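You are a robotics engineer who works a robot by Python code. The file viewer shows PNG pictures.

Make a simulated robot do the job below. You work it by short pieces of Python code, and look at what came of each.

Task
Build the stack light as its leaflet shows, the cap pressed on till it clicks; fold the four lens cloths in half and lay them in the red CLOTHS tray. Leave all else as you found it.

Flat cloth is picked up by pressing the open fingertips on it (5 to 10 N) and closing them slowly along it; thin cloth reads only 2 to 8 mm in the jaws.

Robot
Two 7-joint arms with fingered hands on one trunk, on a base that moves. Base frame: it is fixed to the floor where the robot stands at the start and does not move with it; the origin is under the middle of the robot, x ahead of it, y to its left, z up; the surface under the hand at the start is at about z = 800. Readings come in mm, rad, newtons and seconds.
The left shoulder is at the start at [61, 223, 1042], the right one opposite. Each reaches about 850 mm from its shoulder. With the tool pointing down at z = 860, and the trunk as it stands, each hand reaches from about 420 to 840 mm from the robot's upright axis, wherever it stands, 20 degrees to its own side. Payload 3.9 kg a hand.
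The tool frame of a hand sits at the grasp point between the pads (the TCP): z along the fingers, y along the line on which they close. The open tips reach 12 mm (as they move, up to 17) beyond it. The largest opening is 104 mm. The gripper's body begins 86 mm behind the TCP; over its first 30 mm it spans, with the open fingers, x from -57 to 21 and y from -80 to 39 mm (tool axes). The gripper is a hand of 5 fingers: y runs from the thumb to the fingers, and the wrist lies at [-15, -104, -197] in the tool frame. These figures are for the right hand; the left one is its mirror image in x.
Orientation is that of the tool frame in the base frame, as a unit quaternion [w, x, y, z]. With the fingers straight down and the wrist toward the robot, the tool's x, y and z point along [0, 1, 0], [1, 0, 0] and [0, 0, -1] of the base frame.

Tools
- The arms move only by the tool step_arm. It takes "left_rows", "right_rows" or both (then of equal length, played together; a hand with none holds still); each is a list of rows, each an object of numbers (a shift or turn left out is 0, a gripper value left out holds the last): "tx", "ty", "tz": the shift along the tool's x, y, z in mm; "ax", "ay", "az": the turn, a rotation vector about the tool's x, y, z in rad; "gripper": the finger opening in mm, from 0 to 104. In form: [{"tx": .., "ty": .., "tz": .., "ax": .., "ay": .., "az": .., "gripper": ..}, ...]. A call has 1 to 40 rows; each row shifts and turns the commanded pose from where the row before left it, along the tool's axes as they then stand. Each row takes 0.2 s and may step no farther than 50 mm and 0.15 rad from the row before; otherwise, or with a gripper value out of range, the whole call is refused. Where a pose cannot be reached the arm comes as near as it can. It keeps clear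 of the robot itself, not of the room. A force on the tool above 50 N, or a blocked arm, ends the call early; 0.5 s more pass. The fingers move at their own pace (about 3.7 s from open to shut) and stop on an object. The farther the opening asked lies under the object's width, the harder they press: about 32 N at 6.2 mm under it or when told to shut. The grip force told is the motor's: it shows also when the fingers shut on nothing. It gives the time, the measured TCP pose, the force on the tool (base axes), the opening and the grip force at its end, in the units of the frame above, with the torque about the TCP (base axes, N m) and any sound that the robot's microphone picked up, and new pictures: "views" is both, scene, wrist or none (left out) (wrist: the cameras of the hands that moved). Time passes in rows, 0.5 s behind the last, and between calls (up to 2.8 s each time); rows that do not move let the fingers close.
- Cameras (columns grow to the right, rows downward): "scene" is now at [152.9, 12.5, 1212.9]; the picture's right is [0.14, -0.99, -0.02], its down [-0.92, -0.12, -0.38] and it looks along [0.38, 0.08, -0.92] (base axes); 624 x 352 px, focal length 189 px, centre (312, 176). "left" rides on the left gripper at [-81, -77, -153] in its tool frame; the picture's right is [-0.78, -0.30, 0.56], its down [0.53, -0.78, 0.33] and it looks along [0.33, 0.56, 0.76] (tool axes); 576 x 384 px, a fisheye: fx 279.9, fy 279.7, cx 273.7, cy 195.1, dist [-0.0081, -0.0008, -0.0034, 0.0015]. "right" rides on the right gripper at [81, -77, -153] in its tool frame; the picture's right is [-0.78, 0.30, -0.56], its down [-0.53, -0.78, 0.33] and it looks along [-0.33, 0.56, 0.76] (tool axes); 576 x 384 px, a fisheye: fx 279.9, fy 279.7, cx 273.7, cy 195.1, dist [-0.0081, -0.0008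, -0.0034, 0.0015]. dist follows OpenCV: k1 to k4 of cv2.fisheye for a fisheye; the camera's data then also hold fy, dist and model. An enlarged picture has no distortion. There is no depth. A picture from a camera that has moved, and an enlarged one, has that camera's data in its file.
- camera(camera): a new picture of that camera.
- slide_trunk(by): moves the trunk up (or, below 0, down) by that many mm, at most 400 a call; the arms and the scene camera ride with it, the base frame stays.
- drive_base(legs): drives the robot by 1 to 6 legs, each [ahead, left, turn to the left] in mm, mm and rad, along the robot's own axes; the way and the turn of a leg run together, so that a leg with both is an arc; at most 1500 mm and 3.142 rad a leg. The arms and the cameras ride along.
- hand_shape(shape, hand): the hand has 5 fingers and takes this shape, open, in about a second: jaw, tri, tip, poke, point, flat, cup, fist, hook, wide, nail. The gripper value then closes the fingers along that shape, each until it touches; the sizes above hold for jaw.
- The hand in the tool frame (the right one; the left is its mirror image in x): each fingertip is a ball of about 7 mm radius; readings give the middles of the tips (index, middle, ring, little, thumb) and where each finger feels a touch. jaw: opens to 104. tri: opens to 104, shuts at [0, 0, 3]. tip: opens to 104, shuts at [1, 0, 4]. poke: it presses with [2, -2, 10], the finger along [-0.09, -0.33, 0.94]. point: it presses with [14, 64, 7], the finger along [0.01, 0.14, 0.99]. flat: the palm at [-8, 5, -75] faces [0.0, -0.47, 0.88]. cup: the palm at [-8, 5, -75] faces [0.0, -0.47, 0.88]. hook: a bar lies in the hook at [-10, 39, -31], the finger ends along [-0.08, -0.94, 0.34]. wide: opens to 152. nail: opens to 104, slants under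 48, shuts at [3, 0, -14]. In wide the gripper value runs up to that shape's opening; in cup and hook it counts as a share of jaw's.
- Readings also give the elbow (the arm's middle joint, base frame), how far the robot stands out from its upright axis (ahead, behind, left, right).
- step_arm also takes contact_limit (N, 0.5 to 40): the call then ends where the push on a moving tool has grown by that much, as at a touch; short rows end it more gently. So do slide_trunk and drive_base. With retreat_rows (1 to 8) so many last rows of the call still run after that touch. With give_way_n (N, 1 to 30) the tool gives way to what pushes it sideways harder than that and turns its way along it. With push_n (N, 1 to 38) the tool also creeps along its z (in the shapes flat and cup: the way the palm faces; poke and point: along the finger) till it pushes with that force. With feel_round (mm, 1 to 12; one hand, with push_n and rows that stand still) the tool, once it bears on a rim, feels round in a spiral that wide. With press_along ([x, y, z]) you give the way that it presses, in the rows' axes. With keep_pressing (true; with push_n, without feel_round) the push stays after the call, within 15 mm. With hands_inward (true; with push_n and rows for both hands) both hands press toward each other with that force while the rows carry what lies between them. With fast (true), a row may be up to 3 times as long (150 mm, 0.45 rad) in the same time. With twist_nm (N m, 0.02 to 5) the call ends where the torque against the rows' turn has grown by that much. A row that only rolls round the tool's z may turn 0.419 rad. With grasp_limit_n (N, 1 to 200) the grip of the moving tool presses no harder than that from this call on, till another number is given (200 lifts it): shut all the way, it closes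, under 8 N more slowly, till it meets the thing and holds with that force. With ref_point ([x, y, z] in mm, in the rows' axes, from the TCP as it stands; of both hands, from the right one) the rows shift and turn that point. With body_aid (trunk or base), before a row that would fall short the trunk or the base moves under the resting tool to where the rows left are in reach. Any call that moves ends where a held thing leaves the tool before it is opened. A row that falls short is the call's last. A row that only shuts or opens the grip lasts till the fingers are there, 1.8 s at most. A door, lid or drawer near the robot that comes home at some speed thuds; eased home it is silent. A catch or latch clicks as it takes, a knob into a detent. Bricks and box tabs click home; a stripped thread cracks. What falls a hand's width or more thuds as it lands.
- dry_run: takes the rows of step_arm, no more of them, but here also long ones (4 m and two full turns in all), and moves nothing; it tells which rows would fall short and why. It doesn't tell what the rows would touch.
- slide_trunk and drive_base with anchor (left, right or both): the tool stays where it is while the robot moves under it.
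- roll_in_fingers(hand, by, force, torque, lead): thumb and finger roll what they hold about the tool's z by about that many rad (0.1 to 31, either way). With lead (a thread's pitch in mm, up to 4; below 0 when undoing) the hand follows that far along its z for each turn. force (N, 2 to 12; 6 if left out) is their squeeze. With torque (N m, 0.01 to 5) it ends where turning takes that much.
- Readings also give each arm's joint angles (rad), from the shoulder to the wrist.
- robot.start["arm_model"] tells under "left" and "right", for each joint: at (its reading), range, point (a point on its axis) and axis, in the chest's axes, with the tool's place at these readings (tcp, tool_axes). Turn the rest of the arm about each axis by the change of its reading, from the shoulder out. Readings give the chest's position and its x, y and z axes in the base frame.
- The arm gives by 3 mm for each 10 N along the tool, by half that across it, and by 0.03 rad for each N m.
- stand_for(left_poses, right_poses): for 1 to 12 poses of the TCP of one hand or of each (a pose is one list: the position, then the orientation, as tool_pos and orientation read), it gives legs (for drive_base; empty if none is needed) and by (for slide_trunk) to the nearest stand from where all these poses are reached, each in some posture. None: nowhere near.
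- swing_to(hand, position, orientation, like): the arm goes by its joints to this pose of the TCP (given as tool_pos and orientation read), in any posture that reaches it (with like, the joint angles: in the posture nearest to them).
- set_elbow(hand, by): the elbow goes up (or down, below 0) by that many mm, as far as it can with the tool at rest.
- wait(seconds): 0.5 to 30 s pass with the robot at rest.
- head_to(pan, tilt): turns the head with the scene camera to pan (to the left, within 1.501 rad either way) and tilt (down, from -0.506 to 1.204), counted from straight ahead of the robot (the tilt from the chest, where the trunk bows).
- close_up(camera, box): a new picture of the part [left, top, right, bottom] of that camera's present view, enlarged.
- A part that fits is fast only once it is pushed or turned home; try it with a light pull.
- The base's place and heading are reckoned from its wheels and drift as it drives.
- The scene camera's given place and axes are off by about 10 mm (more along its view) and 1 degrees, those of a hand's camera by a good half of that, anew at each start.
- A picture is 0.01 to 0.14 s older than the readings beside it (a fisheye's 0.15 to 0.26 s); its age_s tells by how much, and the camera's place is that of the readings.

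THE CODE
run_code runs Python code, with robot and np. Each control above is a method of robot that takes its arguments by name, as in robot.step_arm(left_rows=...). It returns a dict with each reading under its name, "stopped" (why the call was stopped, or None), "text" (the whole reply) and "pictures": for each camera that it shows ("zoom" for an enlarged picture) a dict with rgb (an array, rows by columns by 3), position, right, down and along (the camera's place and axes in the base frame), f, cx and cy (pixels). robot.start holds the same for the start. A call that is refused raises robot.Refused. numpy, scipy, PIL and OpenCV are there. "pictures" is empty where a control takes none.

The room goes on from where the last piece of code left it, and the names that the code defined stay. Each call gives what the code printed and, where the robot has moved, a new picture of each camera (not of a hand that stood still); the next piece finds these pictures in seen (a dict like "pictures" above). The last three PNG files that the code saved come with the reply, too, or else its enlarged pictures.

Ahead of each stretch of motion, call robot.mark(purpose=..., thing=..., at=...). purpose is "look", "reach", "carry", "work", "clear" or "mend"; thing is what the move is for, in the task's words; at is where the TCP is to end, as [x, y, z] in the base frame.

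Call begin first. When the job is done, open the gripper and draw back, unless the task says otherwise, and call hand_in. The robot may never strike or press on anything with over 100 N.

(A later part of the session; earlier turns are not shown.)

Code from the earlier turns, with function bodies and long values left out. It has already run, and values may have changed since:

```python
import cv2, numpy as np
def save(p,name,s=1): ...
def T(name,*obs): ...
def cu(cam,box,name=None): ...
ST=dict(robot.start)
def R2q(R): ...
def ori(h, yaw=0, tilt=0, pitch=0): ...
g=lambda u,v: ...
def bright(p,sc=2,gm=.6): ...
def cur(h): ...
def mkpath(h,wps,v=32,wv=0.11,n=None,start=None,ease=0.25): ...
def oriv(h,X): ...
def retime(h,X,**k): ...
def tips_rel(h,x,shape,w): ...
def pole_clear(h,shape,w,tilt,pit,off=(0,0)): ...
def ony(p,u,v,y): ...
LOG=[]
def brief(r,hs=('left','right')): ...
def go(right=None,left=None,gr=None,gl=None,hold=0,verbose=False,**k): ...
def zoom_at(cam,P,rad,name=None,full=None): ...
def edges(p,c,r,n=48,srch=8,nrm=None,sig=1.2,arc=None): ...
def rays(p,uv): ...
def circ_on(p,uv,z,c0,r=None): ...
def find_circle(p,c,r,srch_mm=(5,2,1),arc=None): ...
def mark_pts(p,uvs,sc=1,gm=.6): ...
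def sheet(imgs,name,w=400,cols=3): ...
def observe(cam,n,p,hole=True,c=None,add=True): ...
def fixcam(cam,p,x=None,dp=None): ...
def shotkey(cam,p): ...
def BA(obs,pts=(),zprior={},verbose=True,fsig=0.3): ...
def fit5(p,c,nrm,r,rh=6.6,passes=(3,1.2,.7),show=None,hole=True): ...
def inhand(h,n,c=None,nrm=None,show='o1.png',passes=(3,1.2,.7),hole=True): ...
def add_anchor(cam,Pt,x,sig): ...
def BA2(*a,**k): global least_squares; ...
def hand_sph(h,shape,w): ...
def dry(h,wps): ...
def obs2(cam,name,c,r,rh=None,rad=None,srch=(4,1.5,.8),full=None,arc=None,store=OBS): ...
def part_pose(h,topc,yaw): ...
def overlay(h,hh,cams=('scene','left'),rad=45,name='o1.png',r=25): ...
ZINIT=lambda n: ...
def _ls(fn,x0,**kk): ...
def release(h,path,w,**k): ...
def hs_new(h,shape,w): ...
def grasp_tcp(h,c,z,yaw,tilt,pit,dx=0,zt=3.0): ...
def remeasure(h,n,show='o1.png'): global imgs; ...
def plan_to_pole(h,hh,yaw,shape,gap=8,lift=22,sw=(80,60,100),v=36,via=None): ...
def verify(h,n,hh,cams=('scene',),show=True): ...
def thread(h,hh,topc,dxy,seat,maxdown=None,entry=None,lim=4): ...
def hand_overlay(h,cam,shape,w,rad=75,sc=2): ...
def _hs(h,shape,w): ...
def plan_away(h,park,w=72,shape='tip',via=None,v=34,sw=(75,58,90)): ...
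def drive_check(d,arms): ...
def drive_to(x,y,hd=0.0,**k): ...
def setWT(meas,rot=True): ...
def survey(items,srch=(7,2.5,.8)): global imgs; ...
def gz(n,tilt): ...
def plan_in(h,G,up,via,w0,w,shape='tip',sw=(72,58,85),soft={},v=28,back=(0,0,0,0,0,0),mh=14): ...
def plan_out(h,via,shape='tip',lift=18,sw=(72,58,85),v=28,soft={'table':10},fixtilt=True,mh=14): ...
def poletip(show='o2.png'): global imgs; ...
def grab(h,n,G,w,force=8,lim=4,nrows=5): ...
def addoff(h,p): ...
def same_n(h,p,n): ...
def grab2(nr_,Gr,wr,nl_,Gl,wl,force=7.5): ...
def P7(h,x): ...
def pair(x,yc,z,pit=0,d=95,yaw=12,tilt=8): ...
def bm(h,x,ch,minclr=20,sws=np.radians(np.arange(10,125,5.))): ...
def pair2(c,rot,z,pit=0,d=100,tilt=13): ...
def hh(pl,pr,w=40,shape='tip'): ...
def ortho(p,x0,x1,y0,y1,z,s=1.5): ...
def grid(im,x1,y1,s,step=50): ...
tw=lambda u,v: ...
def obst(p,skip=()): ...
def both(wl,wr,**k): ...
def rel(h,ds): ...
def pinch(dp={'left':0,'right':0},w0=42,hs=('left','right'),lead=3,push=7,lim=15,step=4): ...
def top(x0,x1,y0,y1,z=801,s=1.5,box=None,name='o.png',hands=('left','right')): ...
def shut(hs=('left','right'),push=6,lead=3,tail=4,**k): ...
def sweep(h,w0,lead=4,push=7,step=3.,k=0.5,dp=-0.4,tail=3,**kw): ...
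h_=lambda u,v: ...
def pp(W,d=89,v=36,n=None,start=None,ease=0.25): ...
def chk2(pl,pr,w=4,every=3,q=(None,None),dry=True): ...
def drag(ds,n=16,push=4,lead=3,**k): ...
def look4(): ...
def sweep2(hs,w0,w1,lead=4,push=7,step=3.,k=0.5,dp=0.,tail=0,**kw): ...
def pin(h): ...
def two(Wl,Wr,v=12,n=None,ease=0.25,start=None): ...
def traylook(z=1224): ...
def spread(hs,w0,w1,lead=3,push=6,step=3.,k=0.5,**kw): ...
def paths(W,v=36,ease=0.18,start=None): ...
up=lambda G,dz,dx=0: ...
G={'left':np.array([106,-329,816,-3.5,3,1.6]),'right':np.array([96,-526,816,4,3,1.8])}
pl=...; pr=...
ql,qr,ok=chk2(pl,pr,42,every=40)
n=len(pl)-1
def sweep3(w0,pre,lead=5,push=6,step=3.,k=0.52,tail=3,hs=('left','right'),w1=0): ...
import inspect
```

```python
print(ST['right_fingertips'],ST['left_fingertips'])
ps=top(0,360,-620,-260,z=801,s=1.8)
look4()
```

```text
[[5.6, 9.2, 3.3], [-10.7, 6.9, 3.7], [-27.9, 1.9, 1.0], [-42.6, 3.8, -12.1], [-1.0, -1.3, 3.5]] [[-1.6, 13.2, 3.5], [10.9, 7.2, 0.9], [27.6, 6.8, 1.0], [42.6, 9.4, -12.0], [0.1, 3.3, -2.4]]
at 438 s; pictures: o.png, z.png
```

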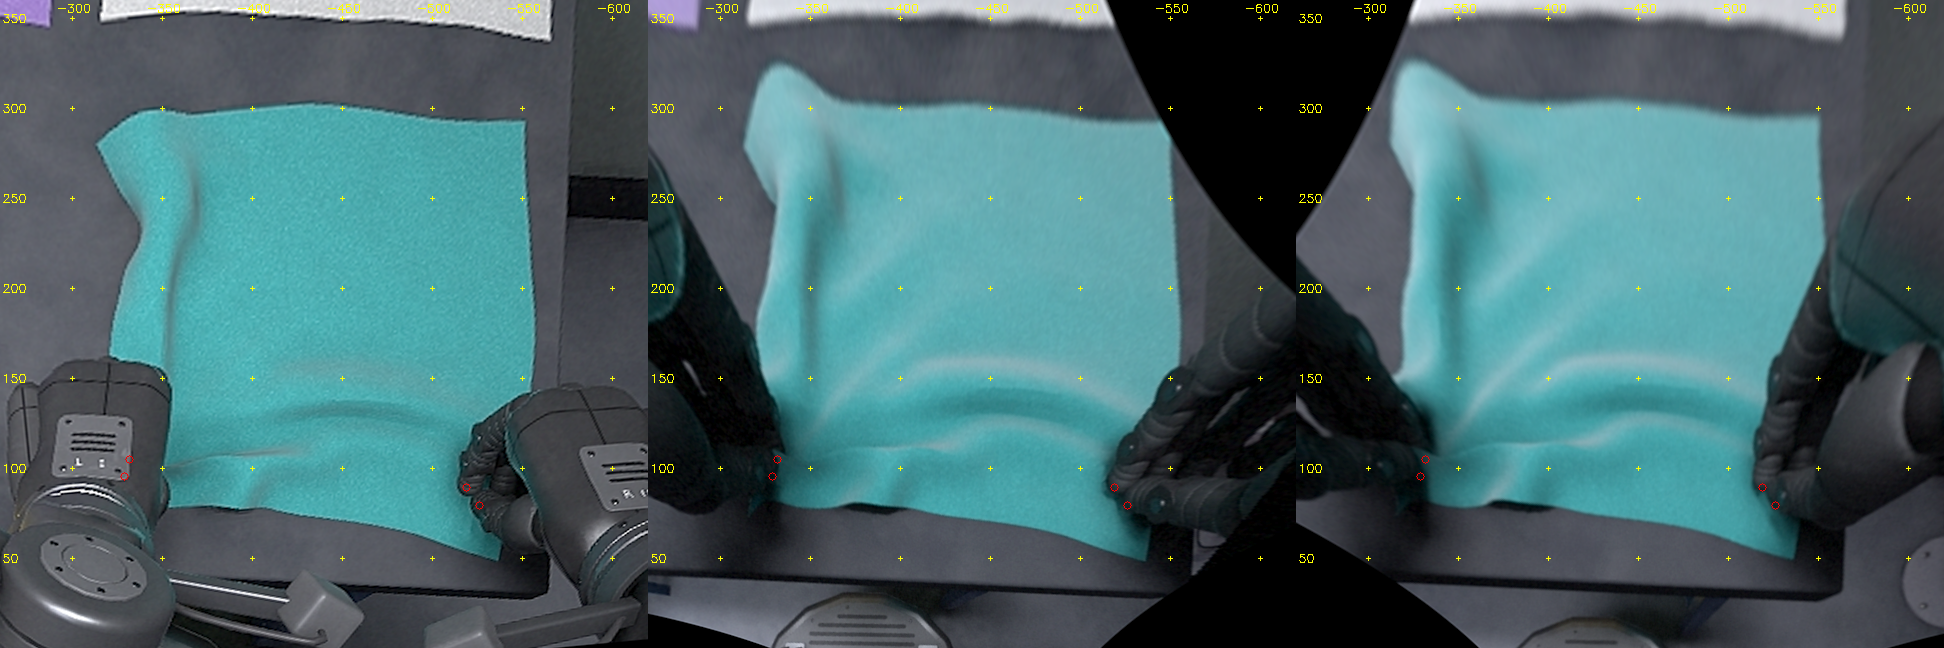

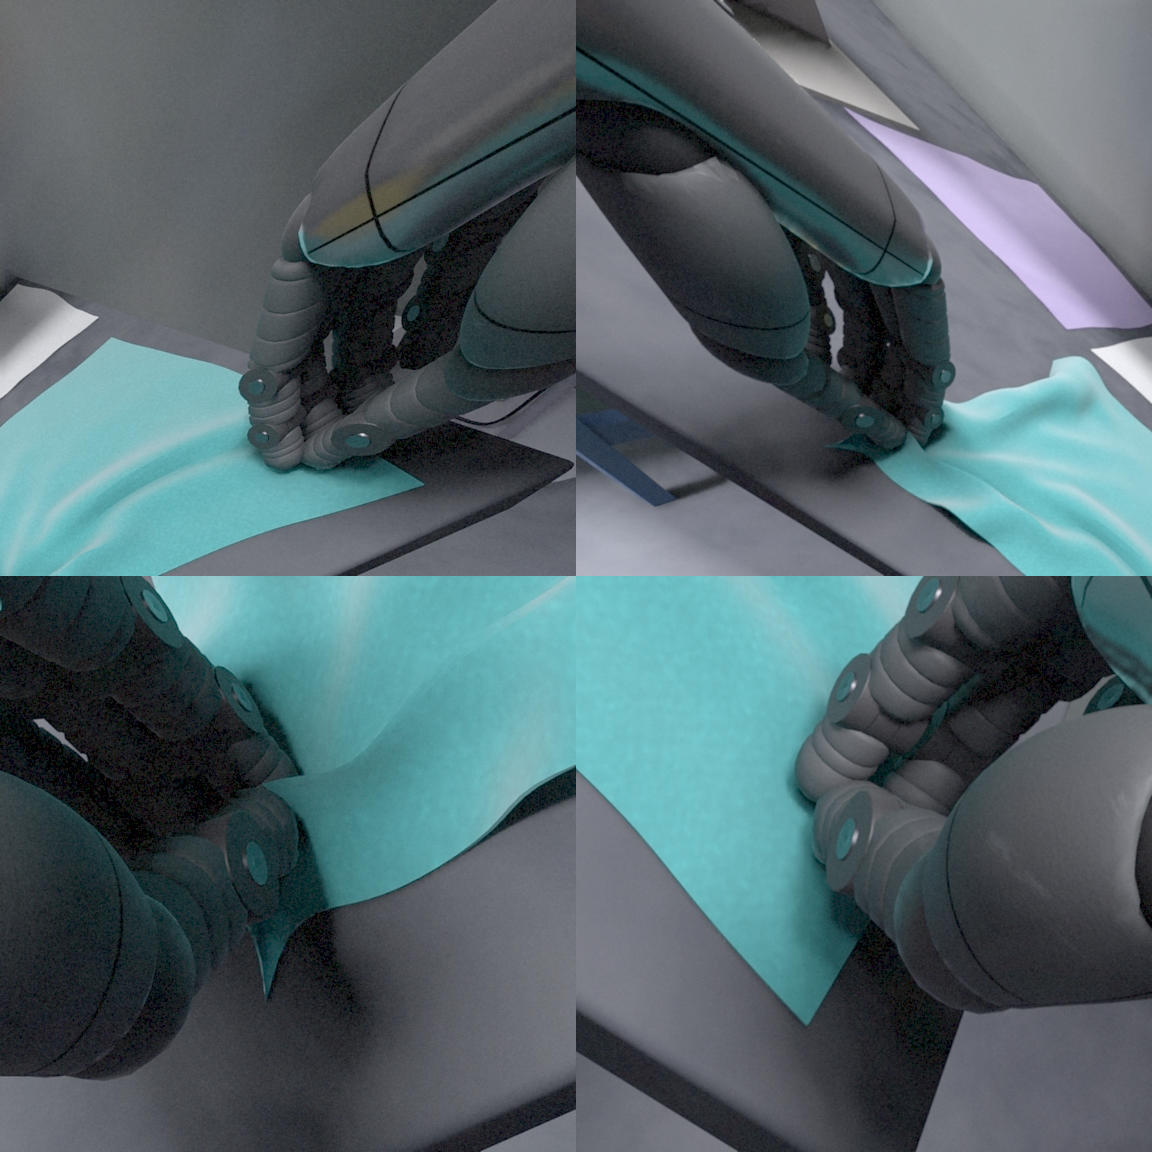

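```python
robot.mark(purpose='mend',thing='teal lens cloth',at=[108,-524,832])
a=cur('right')
P=[a+[3,0,0,0,0,0],a+[8,0,0,0,0,0],a+[13,0,0,0,0,0],a+[16,0,0,0,0,0],a+[16,0,3,0,0,0],a+[17,0,10,0,0,0],a+[18,0,18,0,0,0],a+[20,0,22,0,0,0],a+[23,0,23,0,0,0],a+[26,0,23,0,0,0]]
pr=np.array([a]+P)
G=[None]*6+[48]*4
r=go(right=pr,gr=G,hold=4)
ps=top(0,260,-600,-360,z=801,s=2.6)
look4()
```

```text
t 440.8 stopped: None | base [-153.9, -291.1, -0.018] chest [-183.5, -297.1, 1273.5] [0.9999, -0.0162, 0.0003]
   left_mean force [-0.11, -0.81, 0.28]
   right_mean force [-0.7, -0.39, -0.47]
   right [105.6, -526.0, 833.7, 4.0, 3.1, 2.5] F [-0.6, -0.2, -0.4] T [0.07, -0.12, -0.01] w 47.6 ff 0.1 sw 90 E [-137.0, -812.0, 1126.0] q [0.024, 1.154, -1.007, 2.323, -0.131, -0.991, 1.377]
   > right joints allow a turn about the tool's z of: [1.745, -0.698]
at 441 s; pictures: scene, right, o.png, z.png
```

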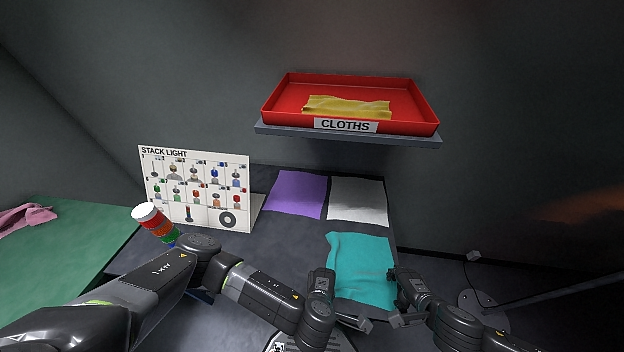

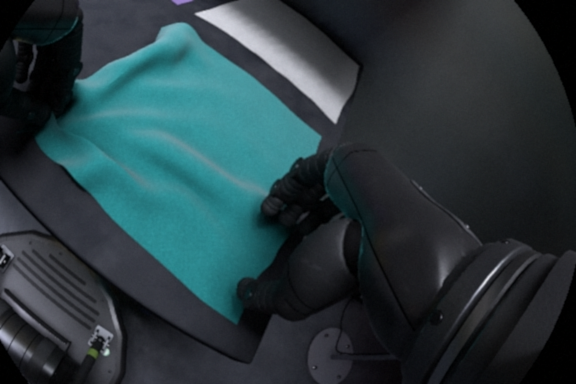

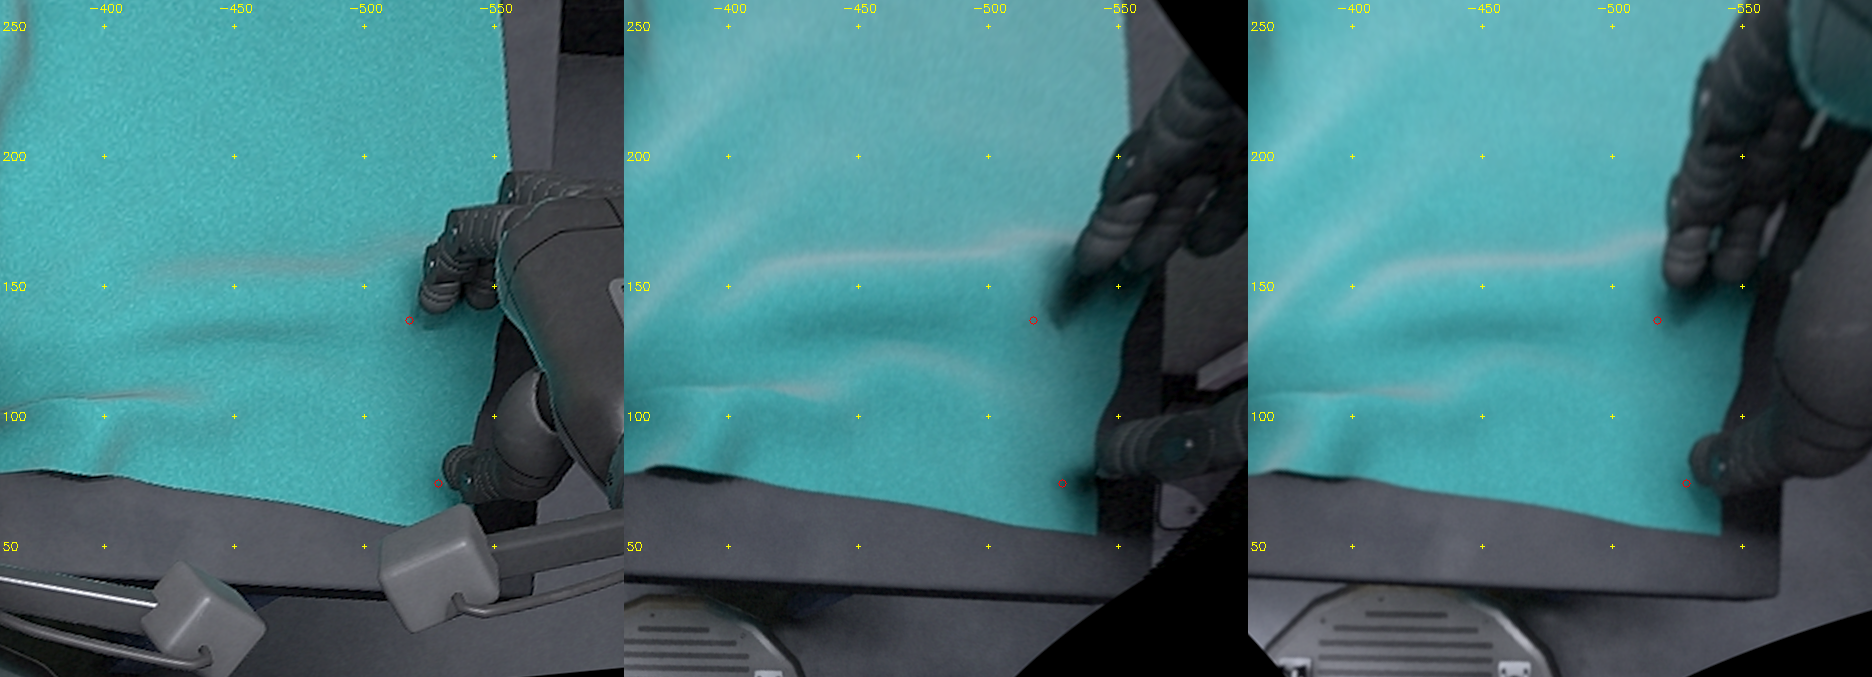

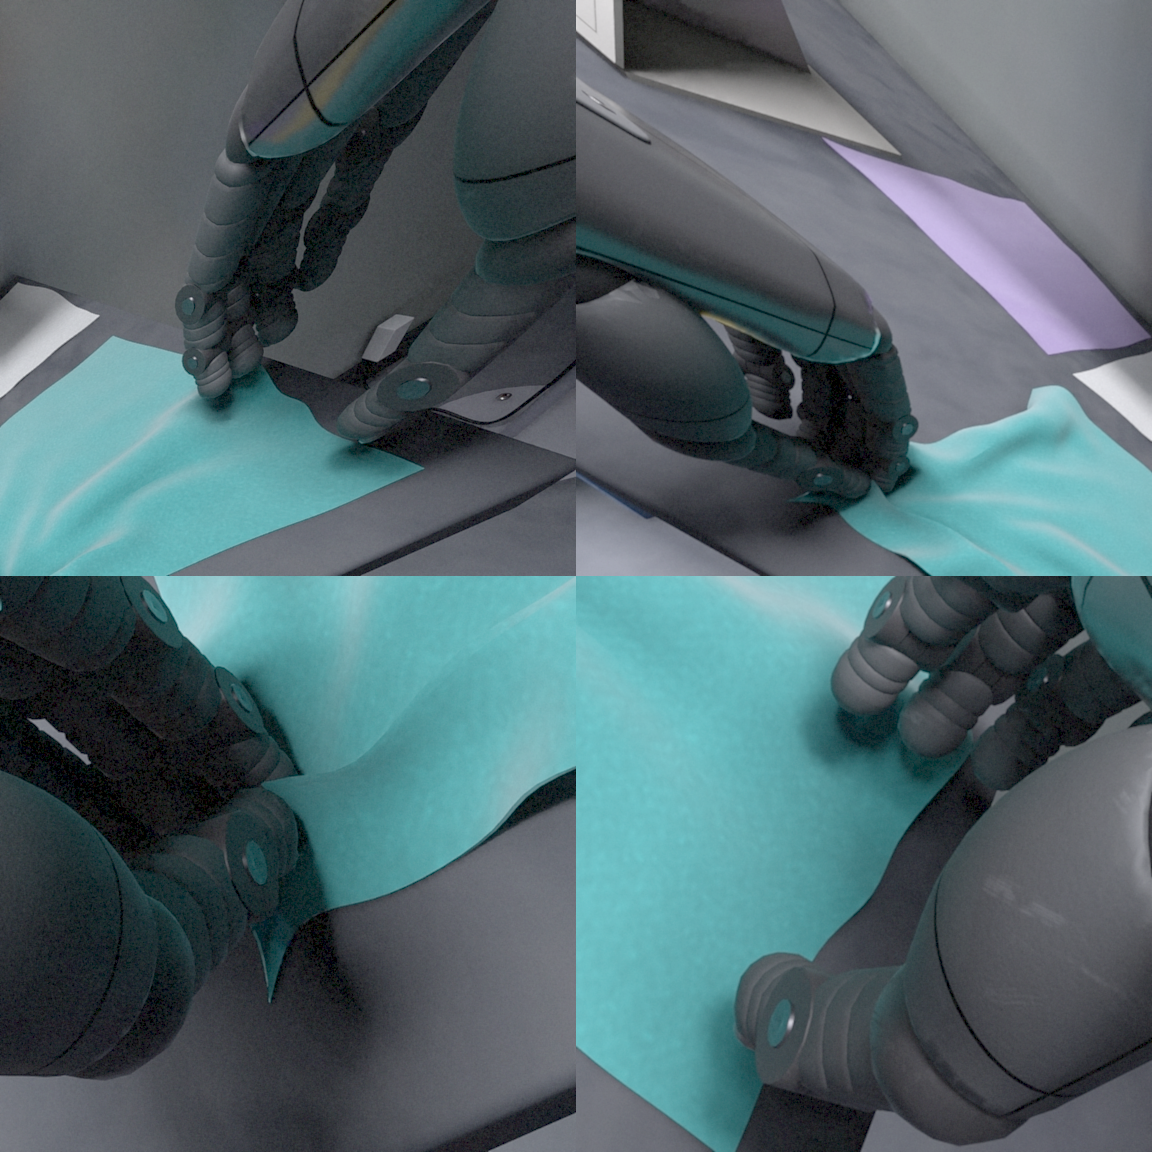

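```python
a=cur('right');R=ori('right',*a[3:])
print(np.array(ST['right_fingertips']));print((a[:3]+np.array(ST['right_fingertips'])@R.T).round(1))
# fingertip records by opening
rec=[]
for r in LOG:
    for h in('left','right'):
        if h+'_fingertips' in r and h+'_opening' in r or h+'_fingertips' in r:
            pass
print([k for k in LOG[-1].keys()])
```

```text
[[  5.9  31.5   4.7]
 [-11.1  31.7   4.1]
 [-28.1  31.3   0.2]
 [-42.7  34.2 -12.3]
 [ -0.5 -32.    3.7]]
[[ 136.8 -517.7  830.7]
 [ 138.2 -534.6  830.4]
 [ 138.8 -551.8  833.3]
 [ 142.3 -566.8  845.1]
 [  73.9 -528.5  828.6]]
['stopped', 'text', 'clock', 'left_tool_pos', 'left_orientation', 'left_wrist_force', 'left_mean force', 'left_torque', 'left_grip_width', 'left_finger_force', 'left_shape', 'left_fingertips', 'left_joint angles', 'left_elbow', 'right_tool_pos', 'right_orientation', 'right_wrist_force', 'right_mean force', 'right_torque', 'right_grip_width', 'right_finger_force', 'right_shape', 'right_fingertips', 'right_joint angles', 'right_elbow', "right joints allow a turn about the tool's z of", 'trunk travel left (down, up)', 'robot x, y, heading', 'stands out', 'chest position', 'chest axes', 'head pan, tilt', 'pictures']
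at 441 s; pictures: none, as the robot has not moved
```

```python
robot.mark(purpose='reach',thing='teal lens cloth',at=[100,-527,813])
pr=mkpath('right',[[100.5,-527.5,815.5,4,3,1.6]],n=4,ease=0.3)
go(right=pr,gr=57)
r=sweep2(['right'],57,39,lead=4,push=9,k=0.15,tail=0)
print(ST['right_fingertips'])
ps=top(0,260,-600,-360,z=801,s=2.6)
look4()
```

```text
t 442.0 stopped: None | base [-153.9, -291.1, -0.018] chest [-183.5, -297.1, 1273.5] [0.9999, -0.0162, 0.0004]
   right [100.4, -527.7, 815.0, 4.0, 3.2, 1.6] F [-0.6, -0.6, -0.5] T [0.12, -0.13, 0.03] w 56.4 ff 0.0 sw 90 E [-140.0, -808.0, 1120.0] q [0.005, 1.133, -1.016, 2.272, -0.154, -0.958, 1.384]
   > right joints allow a turn about the tool's z of: [1.745, -0.873]
t 446.4 stopped: None | base [-153.8, -291.1, -0.018] chest [-183.3, -296.5, 1273.5] [0.9999, -0.0162, 0.0003]
   right [102.0, -526.6, 811.4, 4.0, 3.1, 2.3] F [3.7, -0.9, 10.3] T [0.04, -0.26, 0.02] w 25.5 ff 1.2 sw 90 E [-142.0, -807.0, 1116.0] q [-0.007, 1.121, -1.011, 2.258, -0.182, -0.948, 1.391]
   > right joints allow a turn about the tool's z of: [1.745, -0.873]
[[6.0, 19.4, 3.6], [-10.9, 22.1, 2.4], [-27.2, 14.9, -0.3], [-42.3, 16.8, -12.1], [-0.2, -13.4, 1.0]]
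at 446 s; pictures: scene, right, o.png, z.png
```

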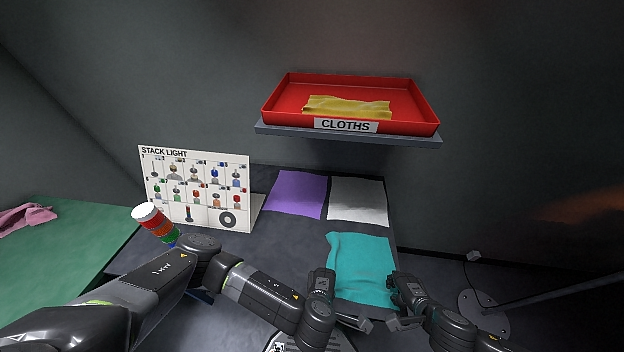

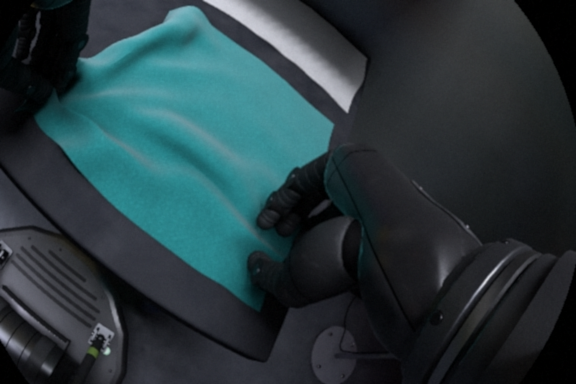

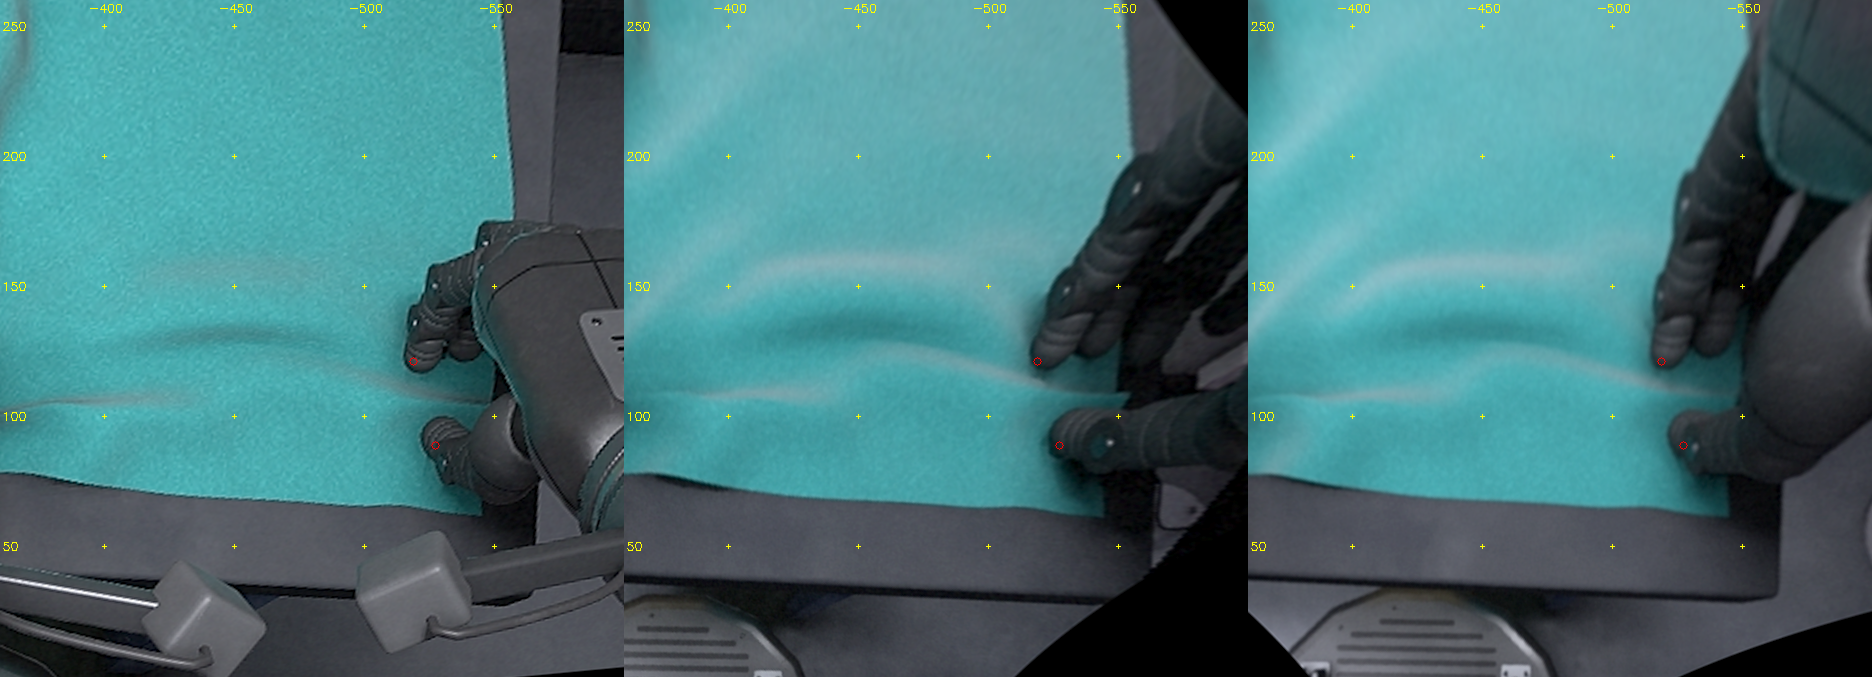

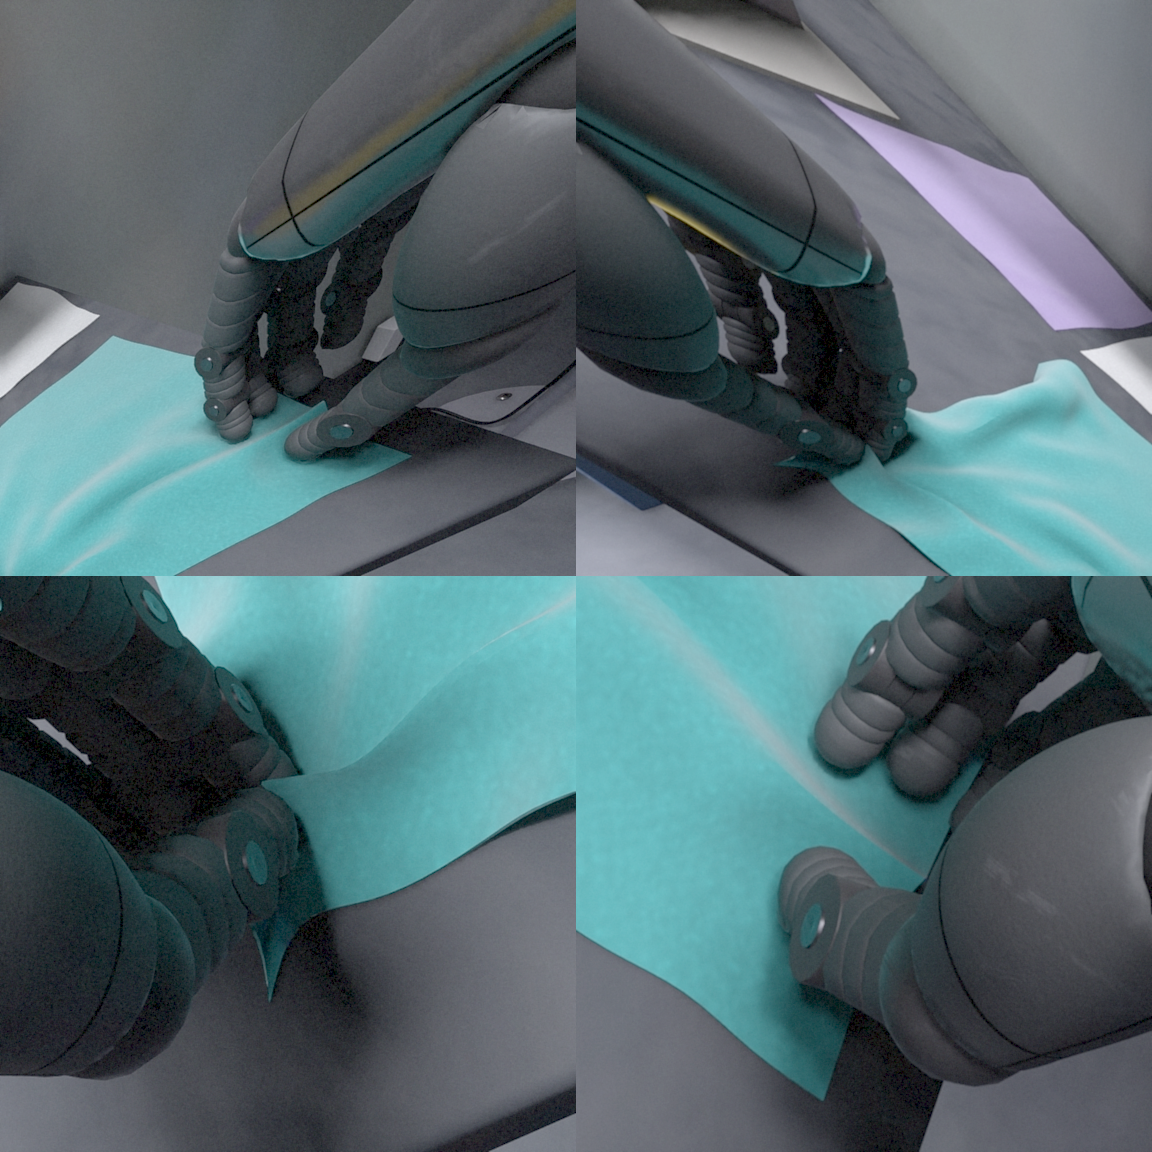

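```python
r=sweep2(['right'],39,0,lead=0,push=6,k=0.1,tail=3)
print(ST['right_fingertips'])
ps=top(0,360,-620,-260,z=801,s=1.8)
look4()
```

```text
t 452.1 stopped: None | base [-153.9, -291.1, -0.018] chest [-183.7, -296.9, 1273.5] [0.9999, -0.0162, 0.0006]
   left_mean force [0.52, -0.42, 0.55]
   right_mean force [-0.54, -1.09, 6.41]
   right [95.8, -528.1, 811.2, 4.0, 3.1, 1.8] F [-0.7, -1.6, 6.8] T [0.06, -0.21, -0.01] w 3.0 ff 32.3 sw 91 E [-144.0, -808.0, 1119.0] q [-0.021, 1.131, -1.011, 2.267, -0.185, -0.949, 1.396]
   > right joints allow a turn about the tool's z of: [1.745, -0.873]
[[8.1, 9.1, 4.2], [-12.2, 6.8, 2.0], [-28.0, 4.4, 0.1], [-43.4, 7.4, -12.3], [1.3, 0.3, -0.5]]
at 452 s; pictures: scene, right, o.png, z.png
```

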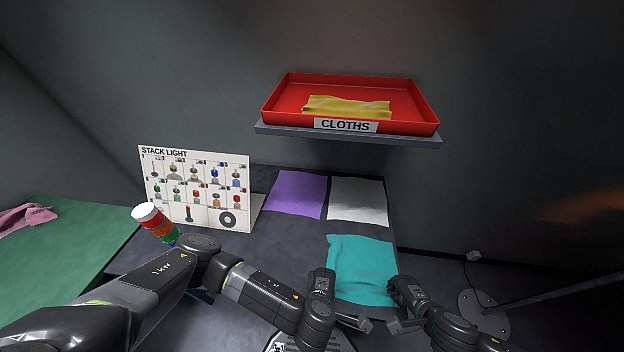

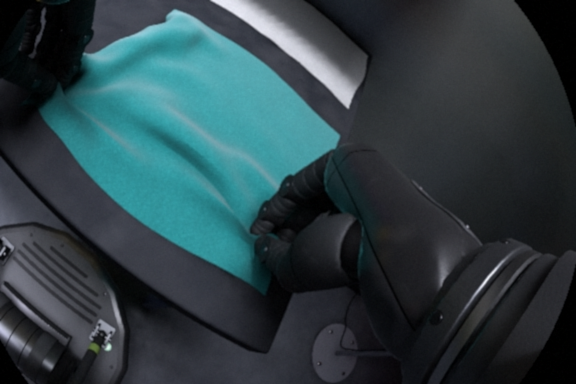

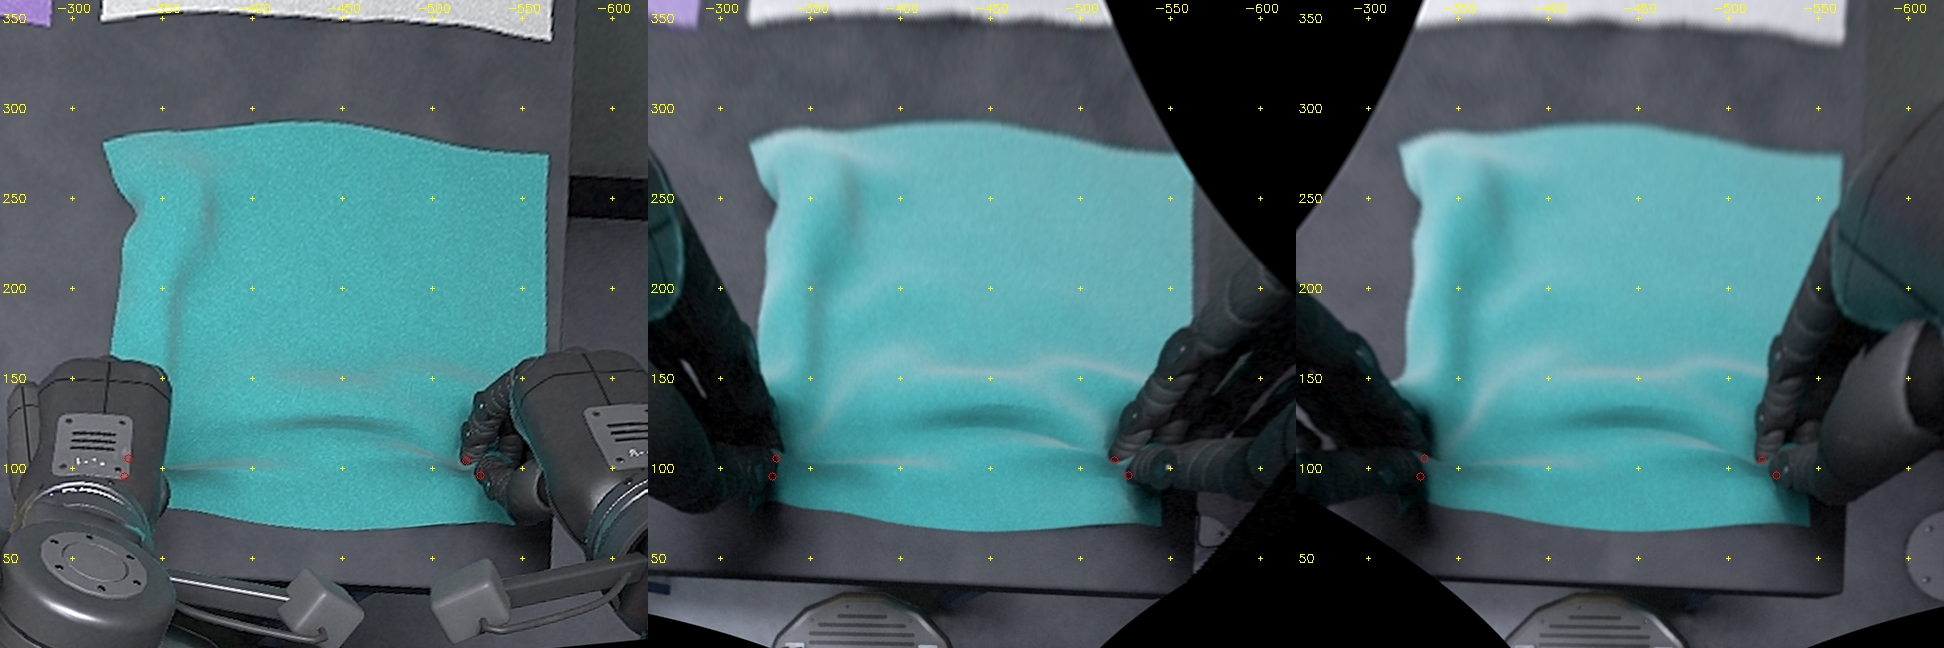

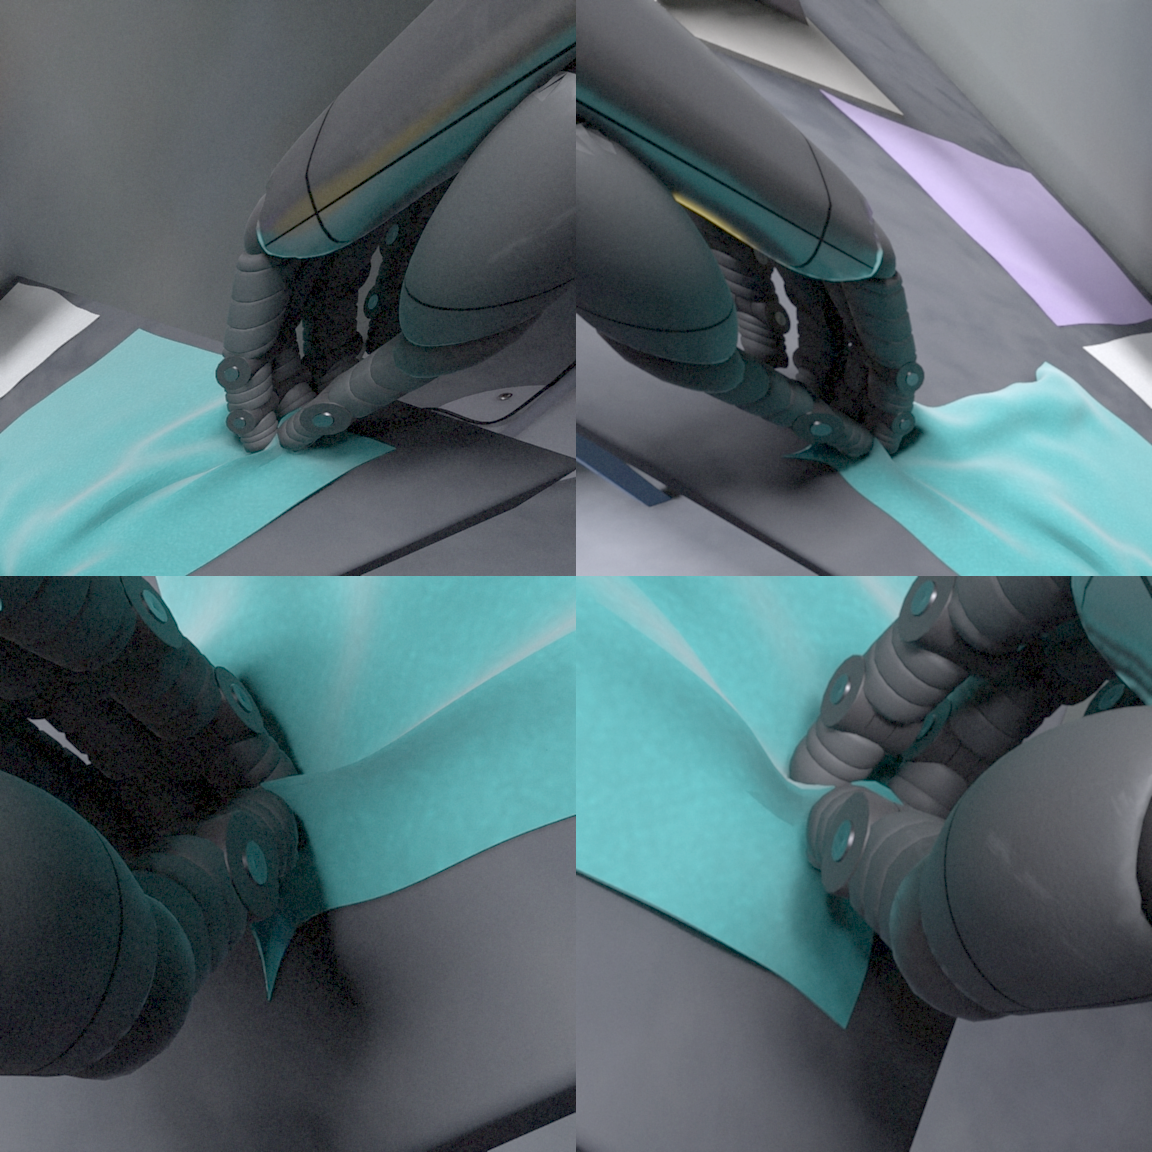

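```python
robot.mark(purpose='carry',thing='teal lens cloth',at=[240,-400,1050])
W=[[100,-428,840,2,3.5,0,100,3.5],[150,-420,930,2,4,0,102,3],[232,-395,1050,4,5,-1,104,3]]
pl,pr=paths(W,v=30,ease=0.25)
q=chk2(pl,pr,4,every=4)
if q[2]:
    go(left=pl,right=pr,hold=2)
    a=cu('scene',[280,130,440,330]); save(bright(a,1,.7),'z.png')
```

```text
0 [92, -329, 811, -3, 4, 2] table:-0 foot:275 | sw 59 arm table:142 base:130 base:159 | j6 0.35
4 [119, -325, 879, -3, 4, 2] table:68 leaf:275 | sw 63 arm table:144 base:113 shelf:148 | j6 0.25
8 [176, -311, 970, -3, 4, 2] table:158 shelf:183 | sw 68 arm base:138 base:92 shelf:148 | j6 0.21
12 [229, -293, 1044, -4, 5, 4] shelf:93 rim:115 | sw 70 arm base:117 base:92 shelf:161 | j6 0.25
13 [234, -291, 1050, -4, 5, 4] shelf:86 rim:108 | sw 70 arm base:115 base:93 shelf:162 | j6 0.25
0 [96, -528, 811, 4, 3, 2] table:-0 shelf:340 | sw 90 arm table:173 table:173 table:173 | j4 0.25
4 [117, -526, 879, 3, 4, 2] table:68 shelf:284 | sw 88 arm table:235 table:235 table:235 | j4 0.08
8 [175, -517, 970, 3, 4, 2] table:158 shelf:178 | sw 77 arm shelf:222 shelf:222 shelf:222 | j4 0.03
12 [226, -501, 1044, 2, 5, 4] shelf:90 rim:112 | sw 67 arm shelf:175 shelf:175 shelf:175 | j4 0.10
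13 [230, -499, 1050, 2, 5, 4] shelf:83 rim:105 | sw 66 arm shelf:172 shelf:172 shelf:172 | j4 0.11
hands 4.0
every row is in reach
t 455.9 stopped: None | base [-153.9, -291.1, -0.018] chest [-181.6, -296.5, 1273.3] [0.9999, -0.0162, -0.0012]
   left_mean force [0.25, -0.34, -0.72]
   right_mean force [-0.88, -0.21, -0.5]
   right [229.9, -497.8, 1046.5, 2.0, 4.8, 3.5] F [-0.7, -0.3, -0.6] T [0.09, -0.14, 0.02] w 2.3 ff 32.2 sw 66 E [-16.0, -787.0, 1136.0] q [0.696, 0.986, -0.735, 2.412, 0.707, -1.518, 1.065]
   left [233.7, -291.7, 1049.0, -4.0, 5.2, 4.1] F [0.3, -0.4, -0.7] T [0.02, 0.0, 0.0] w 3.2 ff 32.0 sw 69 E [145.0, 41.0, 1156.0] q [1.161, 0.429, -1.311, 2.232, 0.576, -1.773, 1.506]
   > left joints allow a turn about the tool's z of: [4.363, -1.396]
   > right joints allow a turn about the tool's z of: [1.571, -4.189]
at 456 s; pictures: scene, right, left, z.png
```

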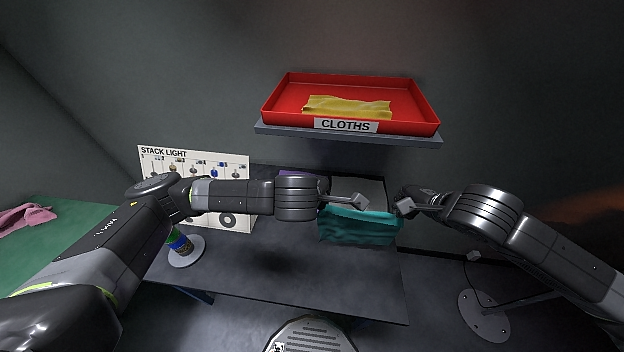

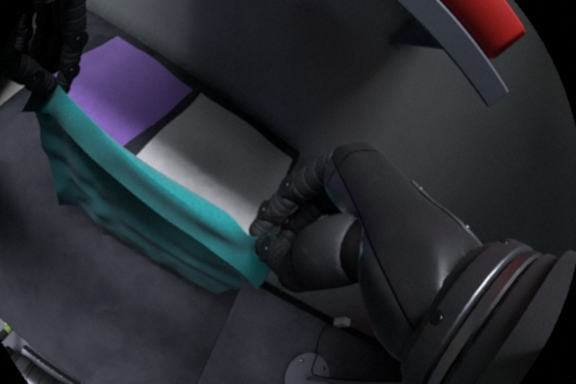

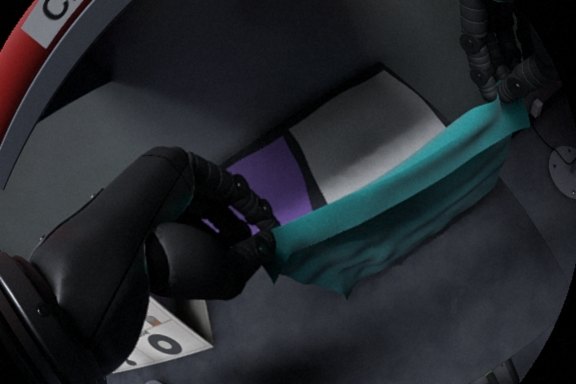

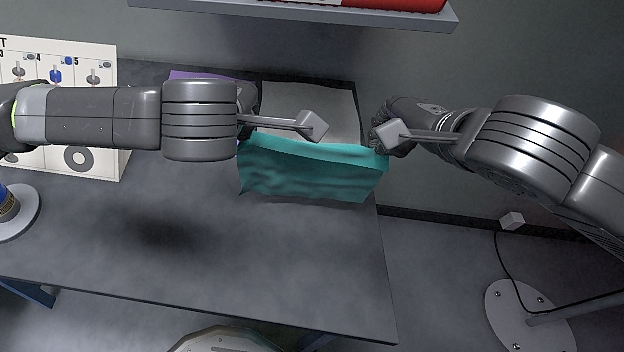

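```python
robot.mark(purpose='carry',thing='teal lens cloth',at=[478,-345,1480])
W=[[252,-368,1135,11,6,-1.5,105,2],[268,-350,1255,24,8,-2.3,105,1],[285,-345,1370,32,8,-2.3,106,0],[300,-345,1470,32,8,-2.3,106,0],[350,-345,1502,31,8,-2.3,106,0],[430,-345,1496,30,8,-2.3,106,0],[478,-345,1475,30,8,-2.3,106,0]]
pl,pr=paths(W,v=30,ease=0.18)
print(len(pl))
q=chk2(pl,pr,4,every=4)
if q[2]:
    go(left=pl,right=pr,hold=3)
    a=cu('scene',[250,0,450,140]); save(bright(a,2,.7),'z.png')
```

```text
27
0 [234, -292, 1049, -4, 5, 4] shelf:87 rim:109 | sw 69 arm base:117 base:91 shelf:160 | j6 0.24
4 [248, -271, 1104, -4, 6, 8] shelf:53 rim:69 | sw 70 arm base:104 base:100 shelf:178 | j6 0.21
8 [266, -250, 1212, -3, 8, 20] rim:39 shelf:43 | sw 71 arm base:111 base:136 rim:217 | j6 0.19
12 [282, -240, 1323, -3, 8, 30] rim:74 shelf:103 | sw 71 arm shelf:141 base:190 rim:260 | j6 0.17
16 [297, -239, 1438, -2, 8, 32] rim:171 shelf:207 | sw 69 arm shelf:138 shelf:230 rim:309 | j6 0.16
20 [369, -239, 1502, -2, 8, 31] rim:226 wall:249 | sw 65 arm rim:154 rim:228 rim:306 | j6 0.32
24 [466, -239, 1485, -2, 8, 30] wall:151 rim:230 | sw 63 arm rim:148 rim:202 rim:256 | j6 0.57
26 [482, -239, 1475, -2, 8, 30] wall:135 rim:221 | sw 62 arm rim:145 rim:196 rim:244 | j6 0.61
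0 [230, -498, 1046, 2, 5, 3] shelf:86 rim:108 | sw 66 arm shelf:171 shelf:171 shelf:171 | j4 0.11
4 [244, -480, 1104, 1, 6, 8] shelf:48 rim:65 | sw 61 arm shelf:181 shelf:181 shelf:181 | j4 0.09
8 [259, -459, 1212, -1, 8, 20] rim:38 shelf:42 | sw 57 arm shelf:185 shelf:205 rim:220 | j4 0.08
12 [274, -452, 1323, -2, 8, 30] rim:74 shelf:103 | sw 55 arm shelf:132 shelf:203 rim:254 | j6 0.09
16 [288, -451, 1438, -2, 8, 32] rim:171 shelf:207 | sw 51 arm shelf:108 shelf:191 rim:289 | j6 0.05
20 [360, -451, 1502, -2, 8, 31] rim:226 wall:252 | sw 50 arm rim:124 rim:191 rim:279 | j6 0.21
24 [457, -451, 1485, -2, 8, 30] wall:155 rim:227 | sw 49 arm rim:119 rim:168 rim:235 | j6 0.46
26 [474, -451, 1475, -2, 8, 30] wall:138 rim:218 | sw 49 arm rim:117 rim:163 rim:223 | j6 0.51
hands 19.0
every row is in reach
t 462.5 stopped: None | base [-153.9, -291.1, -0.018] chest [-179.7, -295.7, 1273.0] [0.9999, -0.0162, -0.0027]
   left_mean force [0.23, -1.64, -0.98]
   right_mean force [-0.39, 1.12, -0.15]
   right [472.7, -450.0, 1476.5, -2.1, 8.1, 30.4] F [-0.6, 1.4, -0.2] T [0.08, -0.09, 0.06] w 2.1 ff 32.4 sw 60 E [140.0, -644.0, 1375.0] q [1.871, 0.424, -0.937, 1.258, 0.857, -1.414, 0.696]
   left [482.5, -240.2, 1474.8, -2.9, 7.5, 30.1] F [0.2, -1.7, -1.0] T [-0.02, -0.08, -0.02] w 3.2 ff 32.2 sw 67 E [160.0, -6.0, 1391.0] q [1.915, 0.272, -1.012, 1.157, 0.853, -1.37, 0.749]
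   > left joints allow a turn about the tool's z of: [1.222, -1.222]
   > right joints allow a turn about the tool's z of: [1.396, -1.222]
at 463 s; pictures: scene, right, left, z.png
```

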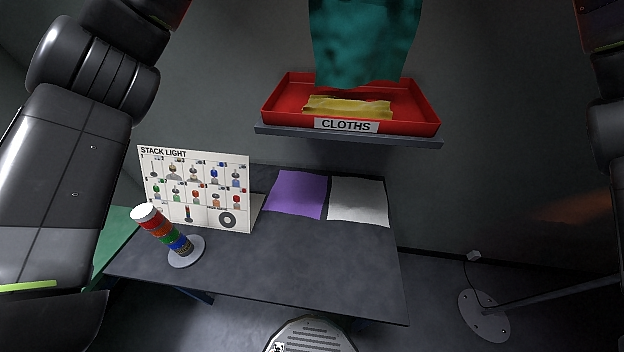

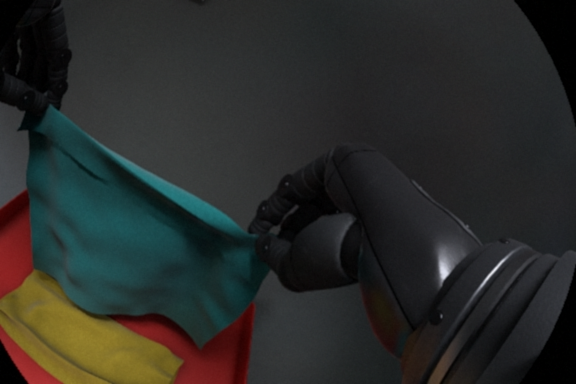

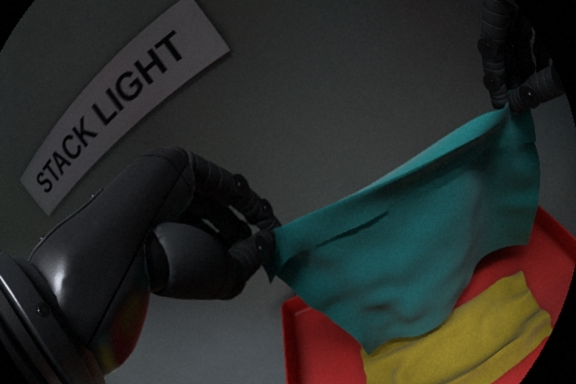

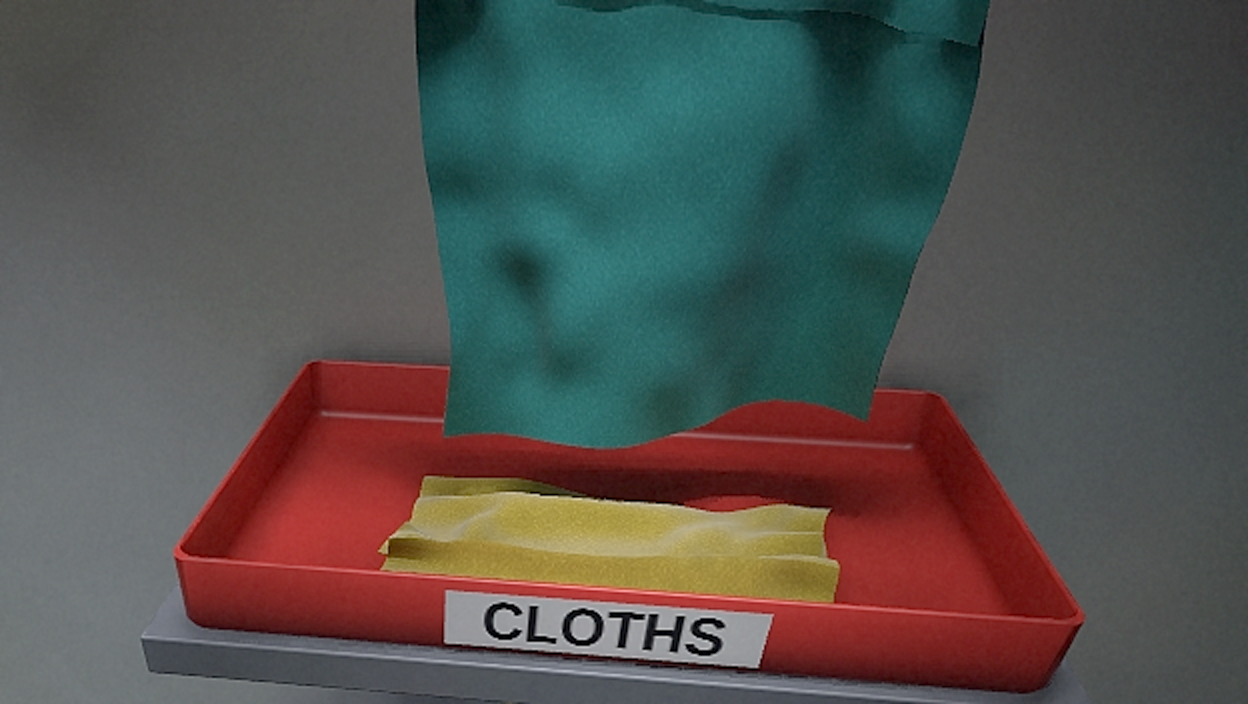

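```python
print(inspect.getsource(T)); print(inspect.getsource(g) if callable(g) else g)
L=fixcam('left',robot.camera(camera='left')['pictures']['left']); Rr=fixcam('right',robot.camera(camera='right')['pictures']['right'])
im=np.vstack([bright(L,2,.55),bright(Rr,2,.55)])
save(im,'o.png')
```

```text
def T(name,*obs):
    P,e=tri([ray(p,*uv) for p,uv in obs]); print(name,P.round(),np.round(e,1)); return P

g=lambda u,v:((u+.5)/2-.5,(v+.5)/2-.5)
at 464 s; pictures: o.png
```

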